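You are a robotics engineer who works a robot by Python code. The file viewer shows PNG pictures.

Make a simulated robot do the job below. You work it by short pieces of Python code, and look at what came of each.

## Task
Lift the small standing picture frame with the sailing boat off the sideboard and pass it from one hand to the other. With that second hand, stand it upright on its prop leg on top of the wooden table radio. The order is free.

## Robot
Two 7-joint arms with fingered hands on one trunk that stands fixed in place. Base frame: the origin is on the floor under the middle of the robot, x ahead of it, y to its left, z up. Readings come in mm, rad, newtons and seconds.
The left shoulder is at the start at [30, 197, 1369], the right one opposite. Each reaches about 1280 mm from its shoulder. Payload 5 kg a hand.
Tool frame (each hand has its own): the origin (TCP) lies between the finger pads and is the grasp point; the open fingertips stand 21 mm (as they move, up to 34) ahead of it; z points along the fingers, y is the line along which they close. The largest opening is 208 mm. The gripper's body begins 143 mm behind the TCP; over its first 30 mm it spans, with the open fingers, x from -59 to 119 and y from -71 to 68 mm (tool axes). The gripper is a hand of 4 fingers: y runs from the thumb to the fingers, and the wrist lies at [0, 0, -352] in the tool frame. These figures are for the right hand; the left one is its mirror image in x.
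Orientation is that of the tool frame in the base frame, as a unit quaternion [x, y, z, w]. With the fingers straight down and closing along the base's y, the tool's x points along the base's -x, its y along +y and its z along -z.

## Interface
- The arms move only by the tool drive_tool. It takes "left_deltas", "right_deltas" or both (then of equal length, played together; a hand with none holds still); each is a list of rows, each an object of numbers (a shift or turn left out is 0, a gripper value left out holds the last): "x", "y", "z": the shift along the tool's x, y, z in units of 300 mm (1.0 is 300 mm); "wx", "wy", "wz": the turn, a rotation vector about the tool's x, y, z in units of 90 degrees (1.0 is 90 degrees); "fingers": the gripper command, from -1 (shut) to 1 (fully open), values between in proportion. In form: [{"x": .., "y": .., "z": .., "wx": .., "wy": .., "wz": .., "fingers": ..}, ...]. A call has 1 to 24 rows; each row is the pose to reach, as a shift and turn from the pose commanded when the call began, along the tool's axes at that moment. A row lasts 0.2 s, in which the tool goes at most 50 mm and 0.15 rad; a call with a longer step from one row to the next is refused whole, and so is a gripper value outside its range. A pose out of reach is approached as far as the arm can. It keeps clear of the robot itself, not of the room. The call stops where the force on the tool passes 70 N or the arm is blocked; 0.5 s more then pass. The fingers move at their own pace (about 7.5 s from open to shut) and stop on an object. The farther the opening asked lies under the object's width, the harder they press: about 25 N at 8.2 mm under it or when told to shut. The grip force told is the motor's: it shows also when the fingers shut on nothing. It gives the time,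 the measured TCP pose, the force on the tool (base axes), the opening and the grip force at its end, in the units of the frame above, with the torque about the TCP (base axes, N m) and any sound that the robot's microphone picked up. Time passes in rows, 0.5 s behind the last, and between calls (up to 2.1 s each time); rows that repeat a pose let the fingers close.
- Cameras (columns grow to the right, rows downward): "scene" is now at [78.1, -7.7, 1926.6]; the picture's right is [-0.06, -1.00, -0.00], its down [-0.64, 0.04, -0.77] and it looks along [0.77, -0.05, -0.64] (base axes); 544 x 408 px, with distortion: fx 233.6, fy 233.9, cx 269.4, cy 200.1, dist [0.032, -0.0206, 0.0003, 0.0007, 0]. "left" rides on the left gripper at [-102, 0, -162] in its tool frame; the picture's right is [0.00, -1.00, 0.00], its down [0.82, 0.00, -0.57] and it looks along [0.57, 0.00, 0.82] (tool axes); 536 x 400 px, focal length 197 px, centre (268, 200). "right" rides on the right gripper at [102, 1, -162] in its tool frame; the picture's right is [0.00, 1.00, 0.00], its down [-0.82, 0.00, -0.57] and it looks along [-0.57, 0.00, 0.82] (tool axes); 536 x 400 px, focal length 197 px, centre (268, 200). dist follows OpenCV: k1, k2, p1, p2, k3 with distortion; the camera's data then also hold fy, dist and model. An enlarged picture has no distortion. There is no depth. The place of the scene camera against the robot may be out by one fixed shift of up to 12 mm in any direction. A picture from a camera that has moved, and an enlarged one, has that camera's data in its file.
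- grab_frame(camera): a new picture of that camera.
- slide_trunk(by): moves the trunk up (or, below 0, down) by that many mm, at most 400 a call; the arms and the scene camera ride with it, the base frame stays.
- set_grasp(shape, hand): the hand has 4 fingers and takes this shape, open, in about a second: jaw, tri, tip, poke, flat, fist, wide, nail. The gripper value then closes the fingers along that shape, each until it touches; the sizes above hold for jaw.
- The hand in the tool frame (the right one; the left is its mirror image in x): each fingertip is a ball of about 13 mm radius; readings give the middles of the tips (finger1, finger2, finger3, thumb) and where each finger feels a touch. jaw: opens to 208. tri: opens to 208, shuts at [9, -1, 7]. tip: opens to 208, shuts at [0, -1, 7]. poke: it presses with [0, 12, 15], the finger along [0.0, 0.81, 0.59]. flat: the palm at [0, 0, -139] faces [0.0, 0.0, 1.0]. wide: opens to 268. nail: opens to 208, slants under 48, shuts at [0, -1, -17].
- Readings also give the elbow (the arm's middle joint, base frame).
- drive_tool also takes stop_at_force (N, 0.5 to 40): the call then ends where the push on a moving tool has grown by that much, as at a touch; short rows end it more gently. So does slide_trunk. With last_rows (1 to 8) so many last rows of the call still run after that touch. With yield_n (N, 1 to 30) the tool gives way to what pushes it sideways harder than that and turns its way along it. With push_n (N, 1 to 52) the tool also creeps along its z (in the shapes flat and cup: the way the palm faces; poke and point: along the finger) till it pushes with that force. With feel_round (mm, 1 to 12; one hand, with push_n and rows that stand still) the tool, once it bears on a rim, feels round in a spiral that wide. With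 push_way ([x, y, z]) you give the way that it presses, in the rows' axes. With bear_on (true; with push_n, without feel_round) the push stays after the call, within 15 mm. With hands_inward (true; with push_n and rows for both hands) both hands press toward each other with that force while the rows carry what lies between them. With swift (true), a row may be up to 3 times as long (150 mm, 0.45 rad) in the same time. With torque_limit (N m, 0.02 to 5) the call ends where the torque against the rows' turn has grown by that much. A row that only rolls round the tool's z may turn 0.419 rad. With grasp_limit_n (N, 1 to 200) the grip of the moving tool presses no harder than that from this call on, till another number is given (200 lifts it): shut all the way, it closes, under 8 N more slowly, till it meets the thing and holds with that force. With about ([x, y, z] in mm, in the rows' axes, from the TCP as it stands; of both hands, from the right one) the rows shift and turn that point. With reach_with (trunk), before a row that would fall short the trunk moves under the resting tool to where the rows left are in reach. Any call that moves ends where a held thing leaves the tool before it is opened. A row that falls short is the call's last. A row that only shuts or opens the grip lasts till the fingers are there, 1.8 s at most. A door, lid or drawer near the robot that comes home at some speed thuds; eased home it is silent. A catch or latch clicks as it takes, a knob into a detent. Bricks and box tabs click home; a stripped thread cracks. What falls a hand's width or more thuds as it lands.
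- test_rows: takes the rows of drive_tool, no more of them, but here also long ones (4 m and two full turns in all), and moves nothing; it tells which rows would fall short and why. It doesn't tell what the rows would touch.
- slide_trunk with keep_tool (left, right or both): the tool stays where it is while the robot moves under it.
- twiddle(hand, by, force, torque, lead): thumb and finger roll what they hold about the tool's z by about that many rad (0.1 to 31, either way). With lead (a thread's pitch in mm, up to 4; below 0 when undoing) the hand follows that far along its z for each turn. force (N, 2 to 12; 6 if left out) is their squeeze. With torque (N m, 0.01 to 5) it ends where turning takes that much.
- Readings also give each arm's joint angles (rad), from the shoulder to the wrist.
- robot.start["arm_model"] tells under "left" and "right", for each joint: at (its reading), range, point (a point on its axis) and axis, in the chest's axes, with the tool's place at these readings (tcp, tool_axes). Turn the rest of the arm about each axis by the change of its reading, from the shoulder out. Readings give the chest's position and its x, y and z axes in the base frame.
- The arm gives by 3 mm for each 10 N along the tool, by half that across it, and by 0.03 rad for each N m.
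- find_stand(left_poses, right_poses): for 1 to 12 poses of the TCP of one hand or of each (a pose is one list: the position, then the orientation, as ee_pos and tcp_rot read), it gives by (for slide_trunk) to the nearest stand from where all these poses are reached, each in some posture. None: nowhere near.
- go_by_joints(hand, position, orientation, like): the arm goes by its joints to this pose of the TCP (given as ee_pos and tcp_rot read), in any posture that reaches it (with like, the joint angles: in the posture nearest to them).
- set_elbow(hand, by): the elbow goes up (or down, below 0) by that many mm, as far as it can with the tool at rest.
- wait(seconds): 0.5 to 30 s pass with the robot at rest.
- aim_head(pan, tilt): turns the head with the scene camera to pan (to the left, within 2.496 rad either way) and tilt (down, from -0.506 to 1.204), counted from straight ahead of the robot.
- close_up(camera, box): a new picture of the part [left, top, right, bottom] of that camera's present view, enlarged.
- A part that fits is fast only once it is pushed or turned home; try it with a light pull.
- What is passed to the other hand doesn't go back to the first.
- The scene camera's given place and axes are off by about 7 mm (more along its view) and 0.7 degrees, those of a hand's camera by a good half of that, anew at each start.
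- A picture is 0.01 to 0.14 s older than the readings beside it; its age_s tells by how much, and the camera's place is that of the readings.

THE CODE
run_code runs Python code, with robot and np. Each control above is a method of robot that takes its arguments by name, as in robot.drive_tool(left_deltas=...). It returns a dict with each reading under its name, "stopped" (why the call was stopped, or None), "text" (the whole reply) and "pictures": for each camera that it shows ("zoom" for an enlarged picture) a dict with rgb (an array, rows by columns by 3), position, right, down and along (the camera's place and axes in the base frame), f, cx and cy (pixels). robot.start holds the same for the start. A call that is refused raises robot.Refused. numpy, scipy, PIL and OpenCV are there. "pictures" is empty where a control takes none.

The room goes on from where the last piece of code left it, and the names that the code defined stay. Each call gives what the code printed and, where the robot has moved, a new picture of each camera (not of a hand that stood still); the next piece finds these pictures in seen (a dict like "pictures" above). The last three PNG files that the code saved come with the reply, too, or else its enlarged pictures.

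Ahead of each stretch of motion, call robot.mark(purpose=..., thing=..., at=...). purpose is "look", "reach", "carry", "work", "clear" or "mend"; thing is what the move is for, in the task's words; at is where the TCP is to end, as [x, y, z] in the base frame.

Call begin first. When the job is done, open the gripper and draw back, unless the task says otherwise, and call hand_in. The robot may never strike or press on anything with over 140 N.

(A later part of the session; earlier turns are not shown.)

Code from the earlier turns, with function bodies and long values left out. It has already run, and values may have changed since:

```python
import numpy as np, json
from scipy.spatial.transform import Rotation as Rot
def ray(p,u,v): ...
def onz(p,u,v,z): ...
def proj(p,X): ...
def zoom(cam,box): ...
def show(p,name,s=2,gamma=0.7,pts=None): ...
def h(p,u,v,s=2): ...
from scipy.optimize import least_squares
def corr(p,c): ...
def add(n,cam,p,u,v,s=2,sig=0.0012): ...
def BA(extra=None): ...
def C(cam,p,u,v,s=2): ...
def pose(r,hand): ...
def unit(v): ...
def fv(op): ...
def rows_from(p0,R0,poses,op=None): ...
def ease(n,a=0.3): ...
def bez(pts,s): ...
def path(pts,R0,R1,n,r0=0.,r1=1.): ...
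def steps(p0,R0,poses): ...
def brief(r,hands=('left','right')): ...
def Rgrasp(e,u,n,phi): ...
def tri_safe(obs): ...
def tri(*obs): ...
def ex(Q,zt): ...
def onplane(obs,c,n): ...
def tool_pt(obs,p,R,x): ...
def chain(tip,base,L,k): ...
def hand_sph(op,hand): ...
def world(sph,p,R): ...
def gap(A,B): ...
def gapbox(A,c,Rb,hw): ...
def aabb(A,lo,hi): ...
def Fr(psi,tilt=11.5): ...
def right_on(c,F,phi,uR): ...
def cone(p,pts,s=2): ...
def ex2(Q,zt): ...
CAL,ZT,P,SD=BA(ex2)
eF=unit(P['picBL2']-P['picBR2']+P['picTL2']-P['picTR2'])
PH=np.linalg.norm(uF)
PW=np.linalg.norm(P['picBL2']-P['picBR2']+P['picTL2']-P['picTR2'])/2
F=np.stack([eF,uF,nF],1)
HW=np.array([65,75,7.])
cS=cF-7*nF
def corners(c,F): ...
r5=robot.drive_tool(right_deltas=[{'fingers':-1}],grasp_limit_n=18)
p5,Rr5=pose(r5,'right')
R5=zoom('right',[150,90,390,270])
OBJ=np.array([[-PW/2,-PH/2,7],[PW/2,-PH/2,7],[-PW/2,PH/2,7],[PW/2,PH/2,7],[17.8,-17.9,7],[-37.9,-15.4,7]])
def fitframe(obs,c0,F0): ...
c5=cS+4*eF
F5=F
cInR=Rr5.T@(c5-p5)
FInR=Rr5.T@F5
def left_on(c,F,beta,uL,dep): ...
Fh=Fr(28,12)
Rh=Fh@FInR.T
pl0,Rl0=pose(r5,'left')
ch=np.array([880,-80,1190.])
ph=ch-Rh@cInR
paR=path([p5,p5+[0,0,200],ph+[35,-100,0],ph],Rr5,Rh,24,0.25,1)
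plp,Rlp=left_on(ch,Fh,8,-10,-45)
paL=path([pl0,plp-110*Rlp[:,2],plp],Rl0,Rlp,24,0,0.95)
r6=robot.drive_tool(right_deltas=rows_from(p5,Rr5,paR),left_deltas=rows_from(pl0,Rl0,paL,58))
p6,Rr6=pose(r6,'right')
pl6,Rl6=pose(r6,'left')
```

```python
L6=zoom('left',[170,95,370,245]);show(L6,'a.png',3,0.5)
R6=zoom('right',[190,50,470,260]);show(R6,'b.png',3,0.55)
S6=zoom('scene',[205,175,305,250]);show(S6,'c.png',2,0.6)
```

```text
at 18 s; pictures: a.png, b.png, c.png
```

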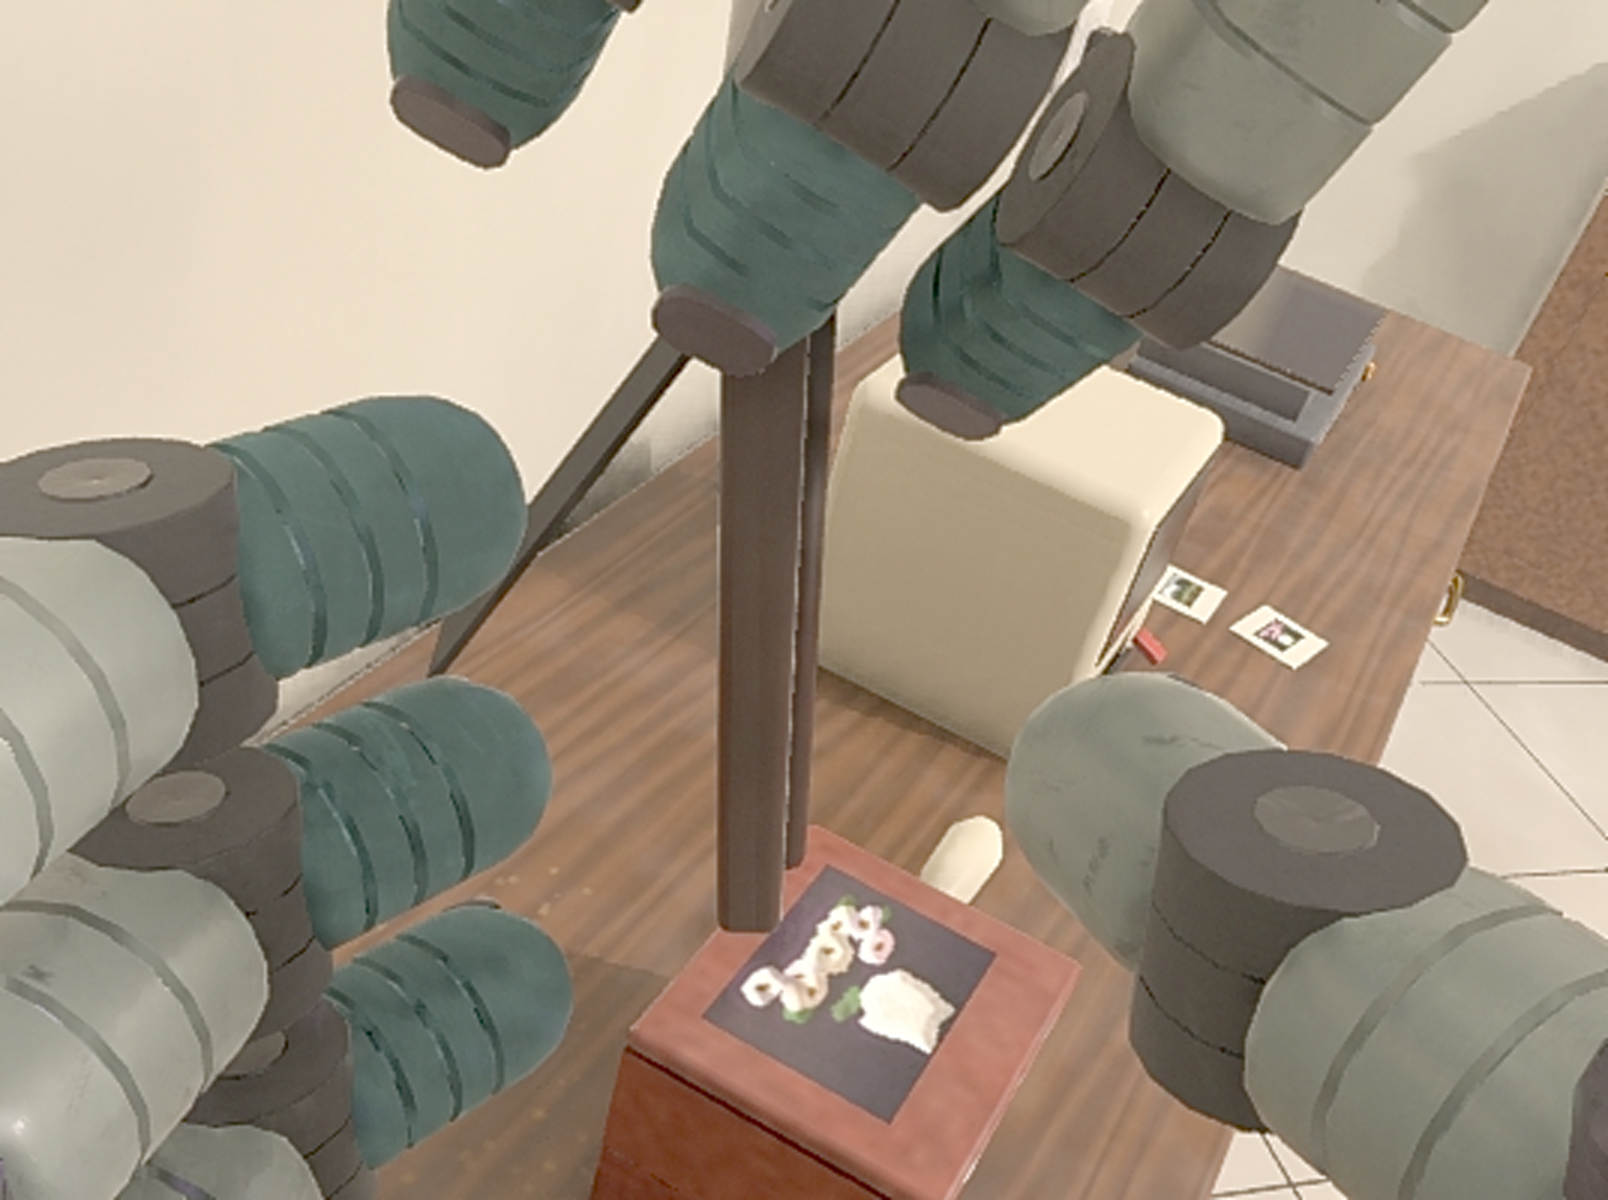

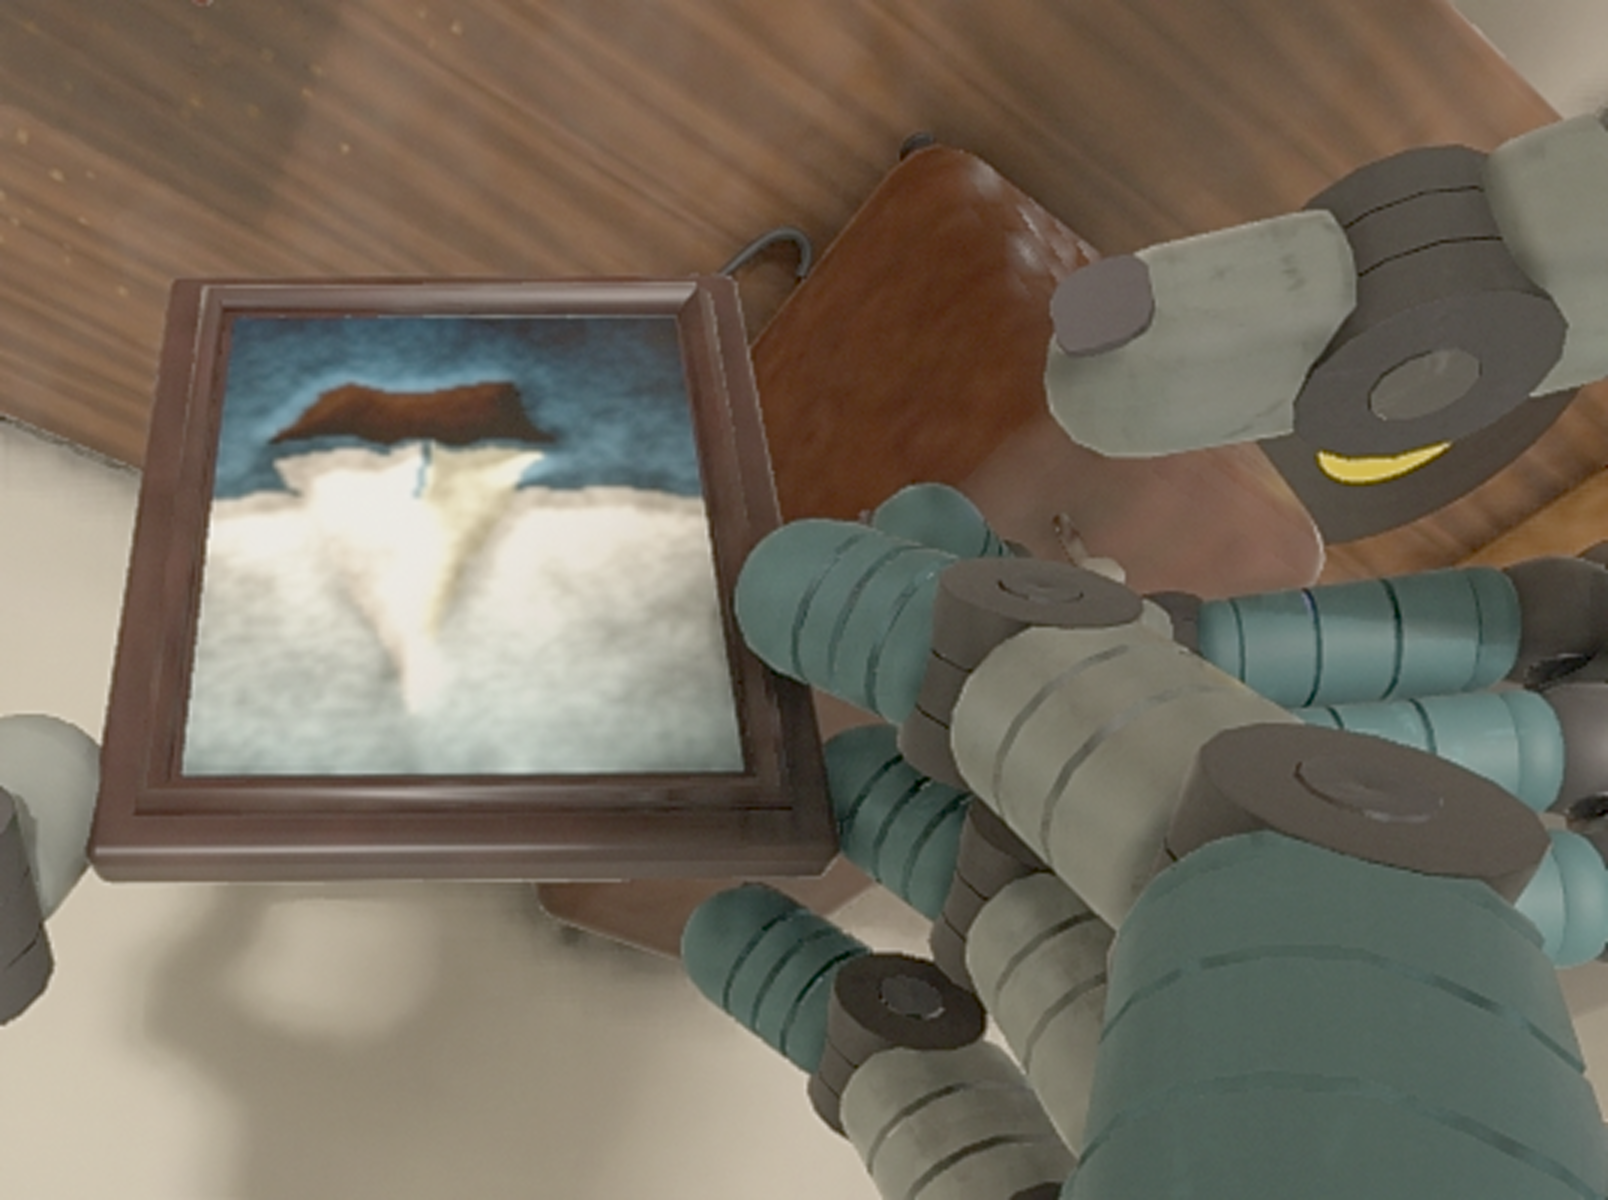

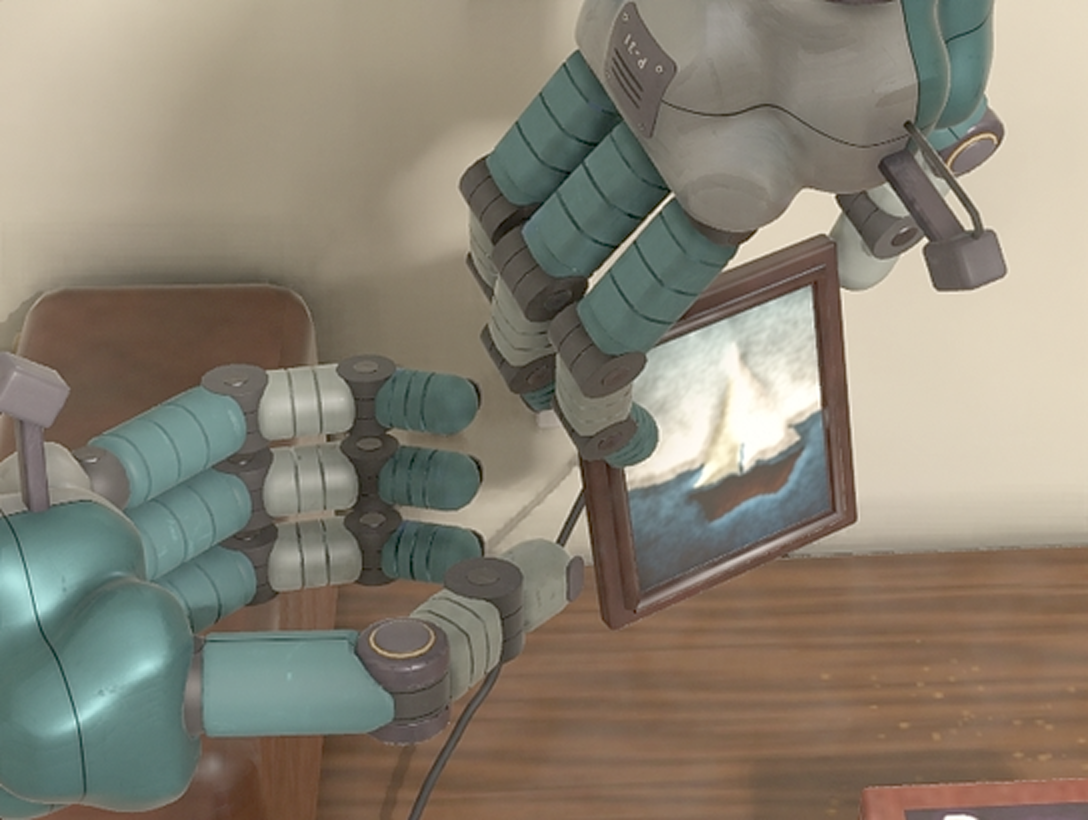

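```python
c6,F6=fitframe([(i,C('R',R6,*uv,3)) for i,uv in enumerate([(233,318),(677,319),(182,775),(743,772),(544,454),(273,459)])],ch,Fh)
print(c6,F6.T,'from grasp',p6+Rr6@cInR,(Rr6@FInR).T)
c6g,F6g=p6+Rr6@cInR,Rr6@FInR
print('in left tool',Rl6.T@(c6-pl6),Rl6.T@(c6g-pl6),(Rl6.T@F6).T)
ft=np.array(r6['left_fingertips'])@Rl6.T+pl6
print('left tips in frame',(ft-c6)@F6)
# left camera: offset from own fingertips
offs=[]
for i,pts in enumerate([[(527,515),(510,455),(470,410),(420,395),(515,560)],[(552,778),(535,720),(495,688),(450,676),(535,830)],[(573,995),(558,945),(522,915),(560,1038)],[(1005,790),(1020,735),(1065,688),(1120,672),(1025,858)]]):
    a,al=cone(L6,pts,3);d=np.linalg.norm(ft[i]-L6['position']);o=L6['position']+d*a-ft[i];offs.append(o);print(i,d*np.sin(al),Rl6.T@o)
Lc=corr(L6,np.zeros(6));Lc['position']=Lc['position']-np.mean(offs,0)
for uv in [(722,380),(803,380),(718,920),(781,920),(750,932)]:
    X=onplane(h(Lc,*uv,3),c6+64*F6[:,0],F6[:,0]);print(uv,'frame',F6.T@(X-c6),'tool',Rl6.T@(X-pl6))
for hw in(10,15,20):
    print(hw,[F6.T@(onplane(h(Lc,*uv,3),c6+s*hw*F6[:,0],F6[:,0])-c6) for uv,s in [((693,358),1),((440,675),1),((660,335),-1),((527,503),-1),((441,624),-1)]])
a,al=cone(R6,[(1045,375),(1055,418),(1085,448),(1120,457),(1055,330)],3);print('left thumb in right cam',proj(corr(R6,CAL['R']),ft[3])*3,proj(corr(R6,np.zeros(6)),R6['position']+200*a)*3)
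print('ant base',proj(corr(R6,CAL['R']),P['abase'])*3)
```

```text
rms mrad 0.6556012546546605
[ 883.222  -78.269 1189.878] [[-0.458  0.889 -0.011]
 [ 0.157  0.094  0.983]
 [-0.875 -0.449  0.183]] from grasp [ 878.141  -78.177 1189.484] [[-0.464  0.886 -0.   ]
 [ 0.187  0.098  0.977]
 [-0.866 -0.454  0.211]]
in left tool [-12.354   7.101 118.575] [-10.709   2.835 116.321] [[ 0.144  0.013 -0.989]
 [-0.989 -0.029 -0.145]
 [ 0.03  -1.    -0.008]]
left tips in frame [[106.666  38.916 -34.674]
 [111.332   3.443 -33.299]
 [117.719 -33.407 -32.263]
 [113.278   5.144  53.019]]
0 12.22766402772287 [ 5.008  0.642 -2.197]
1 12.2168645913191 [ 4.479  0.918 -3.003]
2 11.817543340905765 [ 2.509  0.394 -2.208]
3 14.825989630400544 [ 4.248  3.586 -1.741]
(722, 380) frame [64.    32.976 -1.557] tool [-35.782   8.527  50.495]
(803, 380) frame [64.    33.408  9.291] tool [-35.883  -2.328  50.341]
(718, 920) frame [ 64.    -71.377  -1.911] tool [67.42  11.866 65.586]
(781, 920) frame [ 64.    -70.841   9.386] tool [67.231  0.559 65.413]
(750, 932) frame [ 64.    -74.229   3.879] tool [70.416  6.161 65.95 ]
10 [array([10.   ,  9.308, -8.825]), array([ 10.   , -59.962, -59.817]), array([-10.   ,   3.636, -16.021]), array([-10.   , -32.214, -42.973]), array([-10.   , -61.974, -63.357])]
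15 [array([15.   , 11.776, -8.509]), array([ 15.   , -56.108, -58.48 ]), array([-15.   ,   1.246, -16.447]), array([-15.   , -35.269, -43.898]), array([-15.   , -65.581, -64.66 ])]
20 [array([20.   , 14.245, -8.194]), array([ 20.   , -52.253, -57.144]), array([-20.   ,  -1.145, -16.872]), array([-20.   , -38.324, -44.823]), array([-20.   , -69.187, -65.963])]
left thumb in right cam [[1160.502  337.717]] [[1150.122  356.81 ]]
ant base [[1059.932  525.423]]
at 18 s; pictures: none, as the robot has not moved
```

```python
c6c=c6+3.8*F6[:,2]
plg,Rlg=left_on(c6c,F6,8,-8,29)
print('gap hands',gap(world(hand_sph(110,'right'),p6,Rr6),world(hand_sph(14,'left'),plg,Rlg)),gap(world(hand_sph(160,'right'),p6,Rr6),world(hand_sph(14,'left'),plg,Rlg)))
paL=path([pl6,plg-35*Rlg[:,2],plg],Rl6,Rlg,7);print(steps(pl6,Rl6,paL),Rl6.T@(plg-pl6))
rows=rows_from(pl6,Rl6,paL,[58,54,50,46,42,38,34])
t=robot.test_rows(left_deltas=rows)['text'];print(t)
if t.startswith('every row'):
    robot.mark(purpose='reach',thing='small standing picture frame with the sailing boat',at=[float(a) for a in plg])
    r7=robot.drive_tool(left_deltas=rows);brief(r7)
    L7=zoom('left',[170,110,370,260]);show(L7,'a.png',2,0.5)
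    R7=zoom('right',[190,50,470,260]);show(R7,'b.png',2,0.55)
```

```text
gap hands 15.62715139730674 16.272716623269247
(np.float64(13.869469143679678), 0.00574084636122724) [ 0.907  4.054 76.58 ]
every row is in reach
left fingertips at the last pose, as now bent (base frame): [[909.0, -33.0, 1210.0], [901.0, -31.0, 1174.0], [893.0, -30.0, 1138.0], [824.0, -67.0, 1190.0]]
t 19.9 stopped None
  left_ee_pos [860.5, -43.8, 1181.1]
  left_tcp_rot [0.341, 0.667, -0.403, 0.526]
  left_force [0.8, 0.0, -0.7]
  left_moment [0.03, 0.0, 0.0]
  left_opening 39.9
  left_gripper_force 8.0
  left_shape jaw
  left_fingertips [[-36.8, 31.8, 8.3], [0.6, 32.3, 8.7], [36.9, 31.8, 8.5], [0.5, -32.5, 4.5]]
  left_joint angles [0.866, 1.358, 1.117, 1.642, 0.182, 0.356, -0.14]
  left_elbow [365.9, 538.1, 1332.5]
  right_ee_pos [891.1, -78.8, 1254.9]
  right_tcp_rot [-0.236, 0.959, 0.039, 0.152]
  right_force [-1.4, -0.7, -2.2]
  right_moment [0.03, -0.01, -0.03]
  right_opening 111.4
  right_gripper_force 17.6
  right_shape jaw
  right_fingertips [[37.0, 61.1, 8.0], [-0.8, 78.5, 7.7], [-36.9, 60.7, 8.2], [-0.3, -72.9, 4.3]]
  right_touch [None, [0.5, 69.2, 9.1], None, [-0.1, -61.4, 6.3]]
  right_joint angles [-0.077, 0.728, 0.176, 1.271, -0.445, 0.948, -1.684]
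  right_elbow [379.3, -276.5, 1688.9]
  left joints allow a turn about the tool's z of [3.84, -3.84]
  chest position [7.1, 0.9, 1368.6]
at 20 s; pictures: scene, left, a.png, b.png
```

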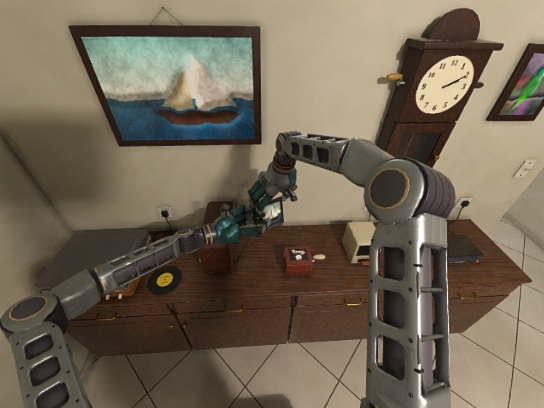

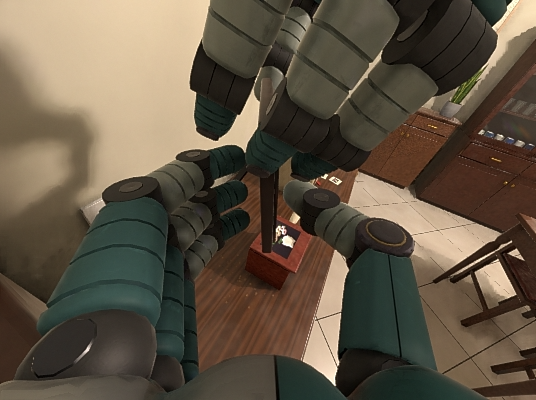

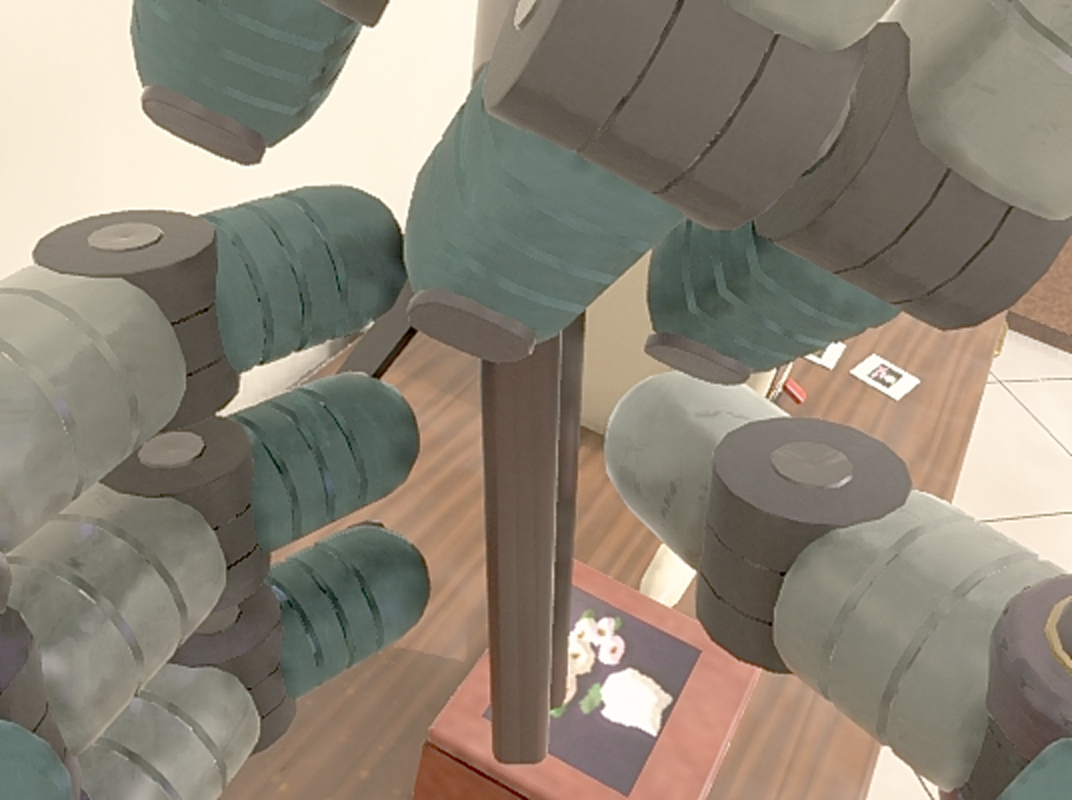

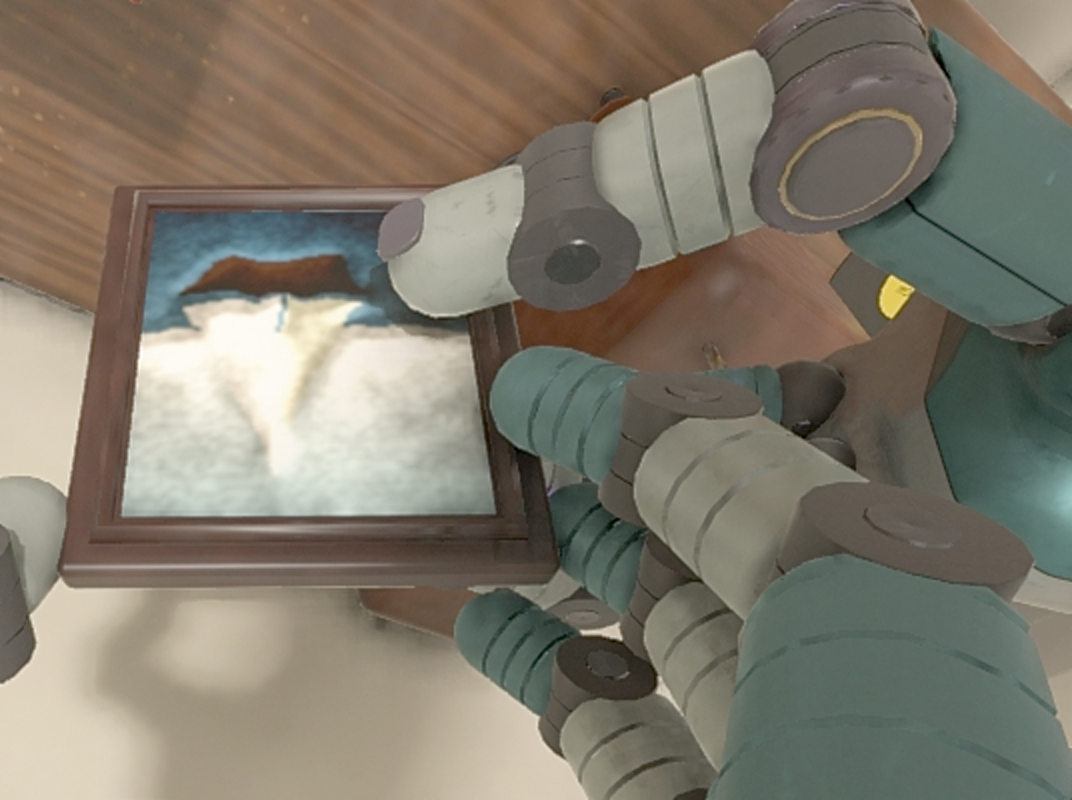

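```python
robot.mark(purpose='reach',thing='small standing picture frame with the sailing boat',at=[float(a) for a in plg])
r8=robot.drive_tool(left_deltas=[{'fingers':-1}],grasp_limit_n=20);brief(r8)
L8=zoom('left',[170,110,370,260]);show(L8,'a.png',2,0.5)
R8=zoom('right',[190,50,470,260]);show(R8,'b.png',3,0.55)
```

```text
t 22.2 stopped None
  left_ee_pos [860.3, -43.9, 1181.2]
  left_tcp_rot [0.339, 0.669, -0.4, 0.526]
  left_force [0.4, 0.2, 0.0]
  left_mean force [0.08, -0.12, 0.15]
  left_moment [0.02, -0.05, 0.08]
  left_opening 8.1
  left_gripper_force 20.1
  left_shape jaw
  left_fingertips [[-37.4, 16.0, 8.0], [-0.2, 16.3, 8.1], [37.1, 15.8, 8.3], [-0.5, -18.8, 4.5]]
  left_touch [[-37.1, 5.1, 8.0], [0.3, 5.4, 8.8], [36.8, 5.7, 7.7], [-0.4, -6.8, 4.9]]
  left_joint angles [0.867, 1.356, 1.117, 1.646, 0.182, 0.351, -0.14]
  left_elbow [364.5, 540.9, 1336.0]
  right_ee_pos [890.9, -78.3, 1255.0]
  right_tcp_rot [-0.24, 0.958, 0.037, 0.155]
  right_force [-0.1, 0.4, -2.3]
  right_mean force [0.13, 0.01, -2.14]
  right_moment [-0.01, 0.0, -0.11]
  right_opening 111.8
  right_gripper_force 17.6
  right_shape jaw
  right_fingertips [[37.0, 61.1, 8.0], [-0.8, 78.5, 7.7], [-36.9, 60.7, 8.2], [-0.3, -72.9, 4.3]]
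  right_touch [None, [0.6, 68.3, 8.9], None, [0.2, -61.5, 6.0]]
  right_joint angles [-0.077, 0.724, 0.176, 1.281, -0.449, 0.935, -1.686]
  right_elbow [379.0, -277.2, 1691.4]
  left joints allow a turn about the tool's z of [3.84, -3.84]
  chest position [7.0, 0.9, 1368.6]
at 22 s; pictures: scene, left, a.png, b.png
```

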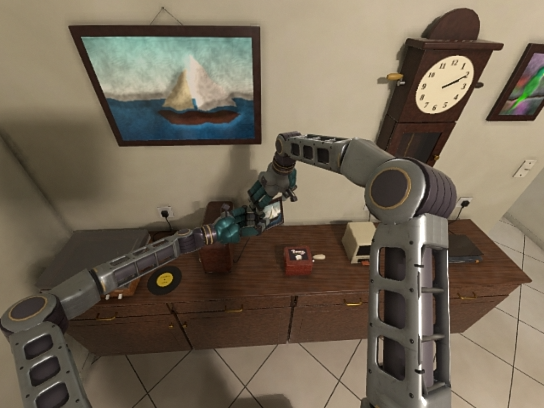

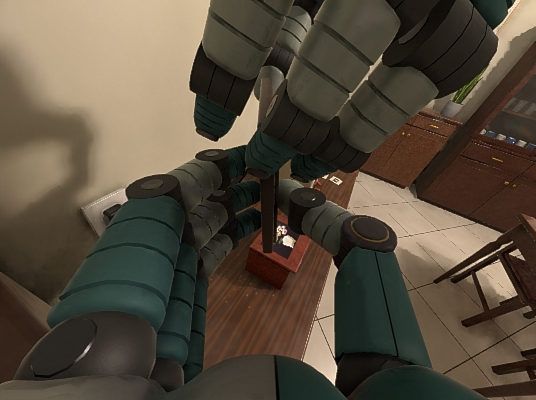

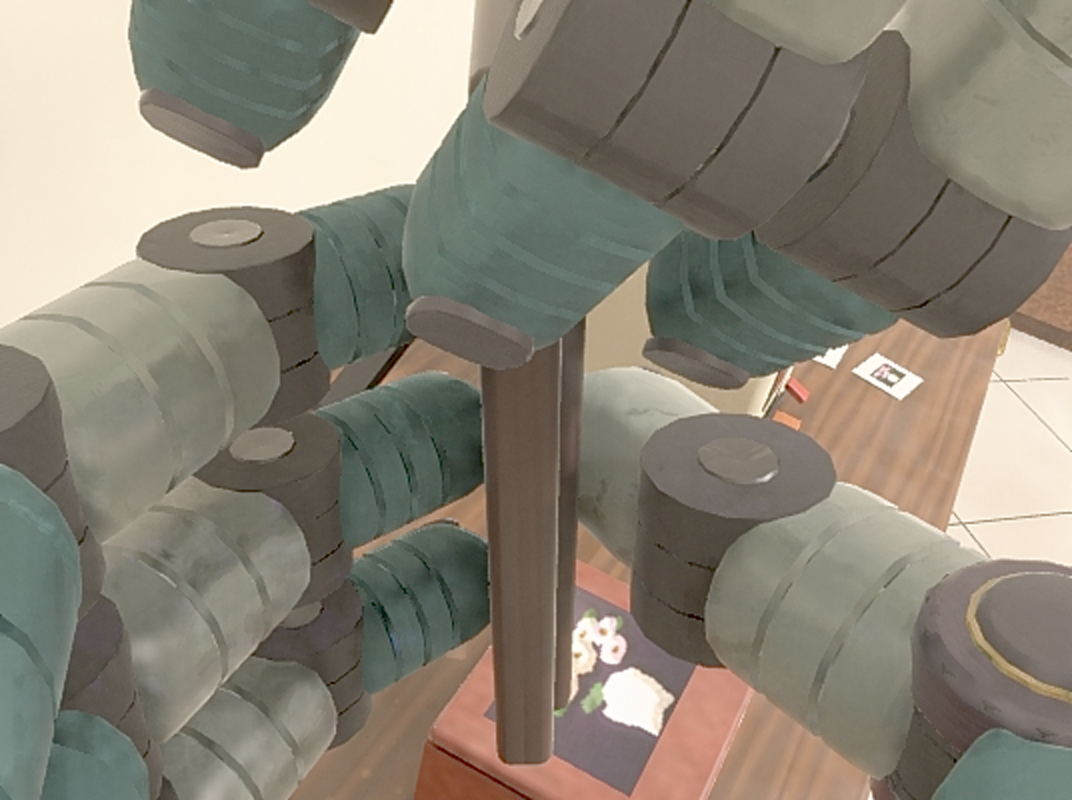

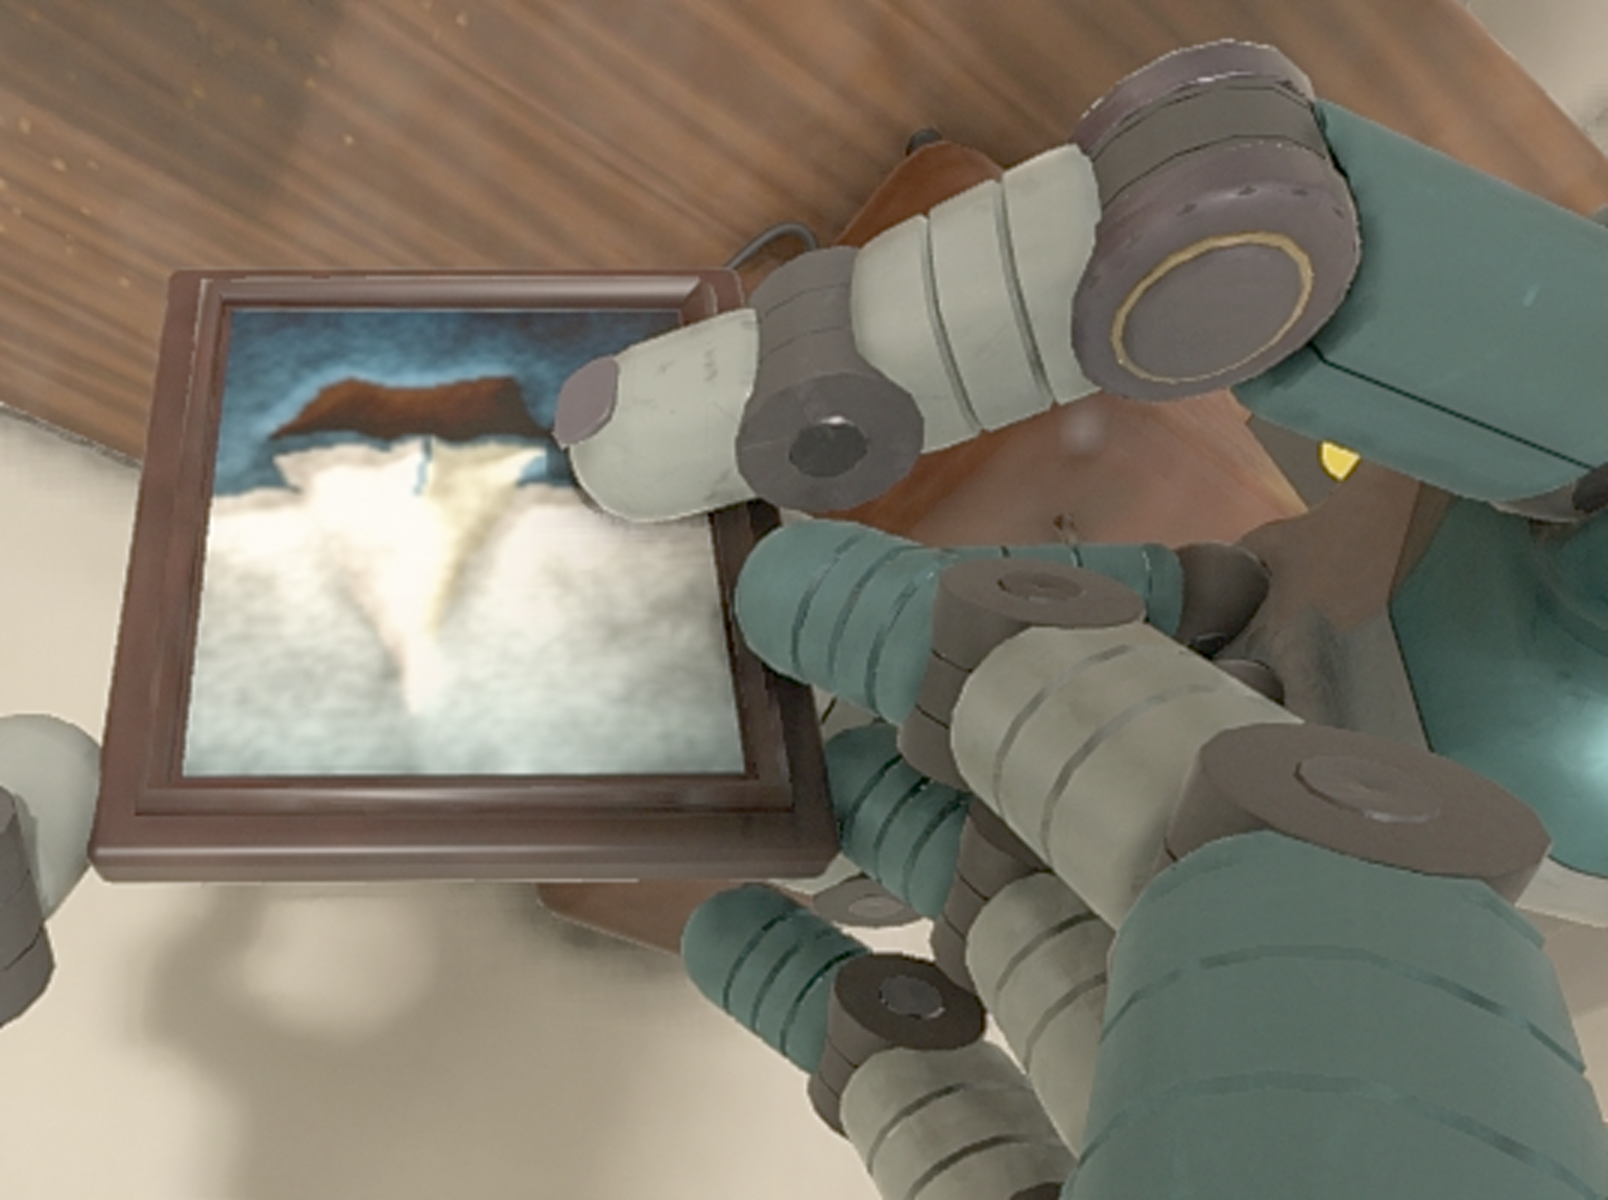

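```python
p8,Rr8=pose(r8,'right');pl8,Rl8=pose(r8,'left')
c8,F8=fitframe([(i,C('R',R8,*uv,3)) for i,uv in enumerate([(232,311),(680,311),(182,775),(744,773),(547,451),(273,456)])],ch,Fh)
print('frame in left tool',Rl8.T@(c8-pl8),(Rl8.T@F8).T)
pret=np.array([740,-150,1345.])
paR=[(p8,Rr8)]+path([p8,p8-90*Rr8[:,2],pret],Rr8,Rr8,10)
print([(round(gap(world(hand_sph(156,'right'),*a),world(hand_sph(10,'left'),pl8,Rl8))),round(gapbox(world(hand_sph(156,'right'),*a),c8+3*F8[:,2],F8,HW))) for a in paR])
robot.mark(purpose='clear',thing='small standing picture frame with the sailing boat',at=[float(a) for a in pret])
r9=robot.drive_tool(right_deltas=rows_from(p8,Rr8,paR,[156]+[208]*10));brief(r9)
p9,Rr9=pose(r9,'right');pl9,Rl9=pose(r9,'left')
L9=zoom('left',[150,70,390,250]);show(L9,'a.png',3,0.5)
R9=zoom('right',[205,120,385,255]);show(R9,'b.png',3,0.55)
S9=zoom('scene',[195,175,295,250]);show(S9,'c.png',3,0.6)
```

```text
rms mrad 0.7195718698094199
frame in left tool [-14.069   1.406  38.668] [[ 0.143 -0.004 -0.99 ]
 [-0.99   0.014 -0.143]
 [-0.014 -1.     0.003]]
[(17, 8), (21, 8), (32, 9), (46, 24), (61, 44), (76, 60), (89, 79), (104, 99), (116, 120), (121, 135), (124, 140)]
t 26.7 stopped None
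  left_ee_pos [860.1, -44.0, 1180.6]
  left_tcp_rot [0.339, 0.67, -0.399, 0.525]
  left_force [0.0, -0.1, -0.3]
  left_moment [0.1, 0.03, 0.02]
  left_opening 8.1
  left_gripper_force 20.7
  left_shape jaw
  left_fingertips [[-37.4, 16.0, 8.0], [-0.2, 16.3, 8.1], [37.1, 15.8, 8.3], [-0.5, -18.8, 4.5]]
  left_touch [[-37.1, 6.0, 7.8], [-0.4, 5.0, 7.9], [36.7, 4.9, 8.5], [-0.7, -6.8, 5.4]]
  left_joint angles [0.864, 1.353, 1.114, 1.644, 0.182, 0.353, -0.136]
  left_elbow [365.8, 538.9, 1332.3]
  right_ee_pos [739.2, -152.4, 1343.8]
  right_tcp_rot [-0.24, 0.958, 0.038, 0.153]
  right_force [0.6, 1.7, 0.2]
  right_moment [0.0, 0.0, 0.06]
  right_opening 207.9
  right_gripper_force 0.0
  right_shape jaw
  right_fingertips [[37.0, 117.3, 9.0], [0.0, 117.0, 8.6], [-36.5, 116.9, 8.9], [-0.2, -120.2, 6.1]]
  right_joint angles [0.005, 0.33, 0.211, 1.676, -0.386, 0.929, -1.724]
  right_elbow [223.8, -340.0, 1786.2]
  right joints allow a turn about the tool's z of [5.76, -1.396]
  chest position [6.7, 1.1, 1368.4]
at 27 s; pictures: scene, right, a.png, b.png, c.png
```

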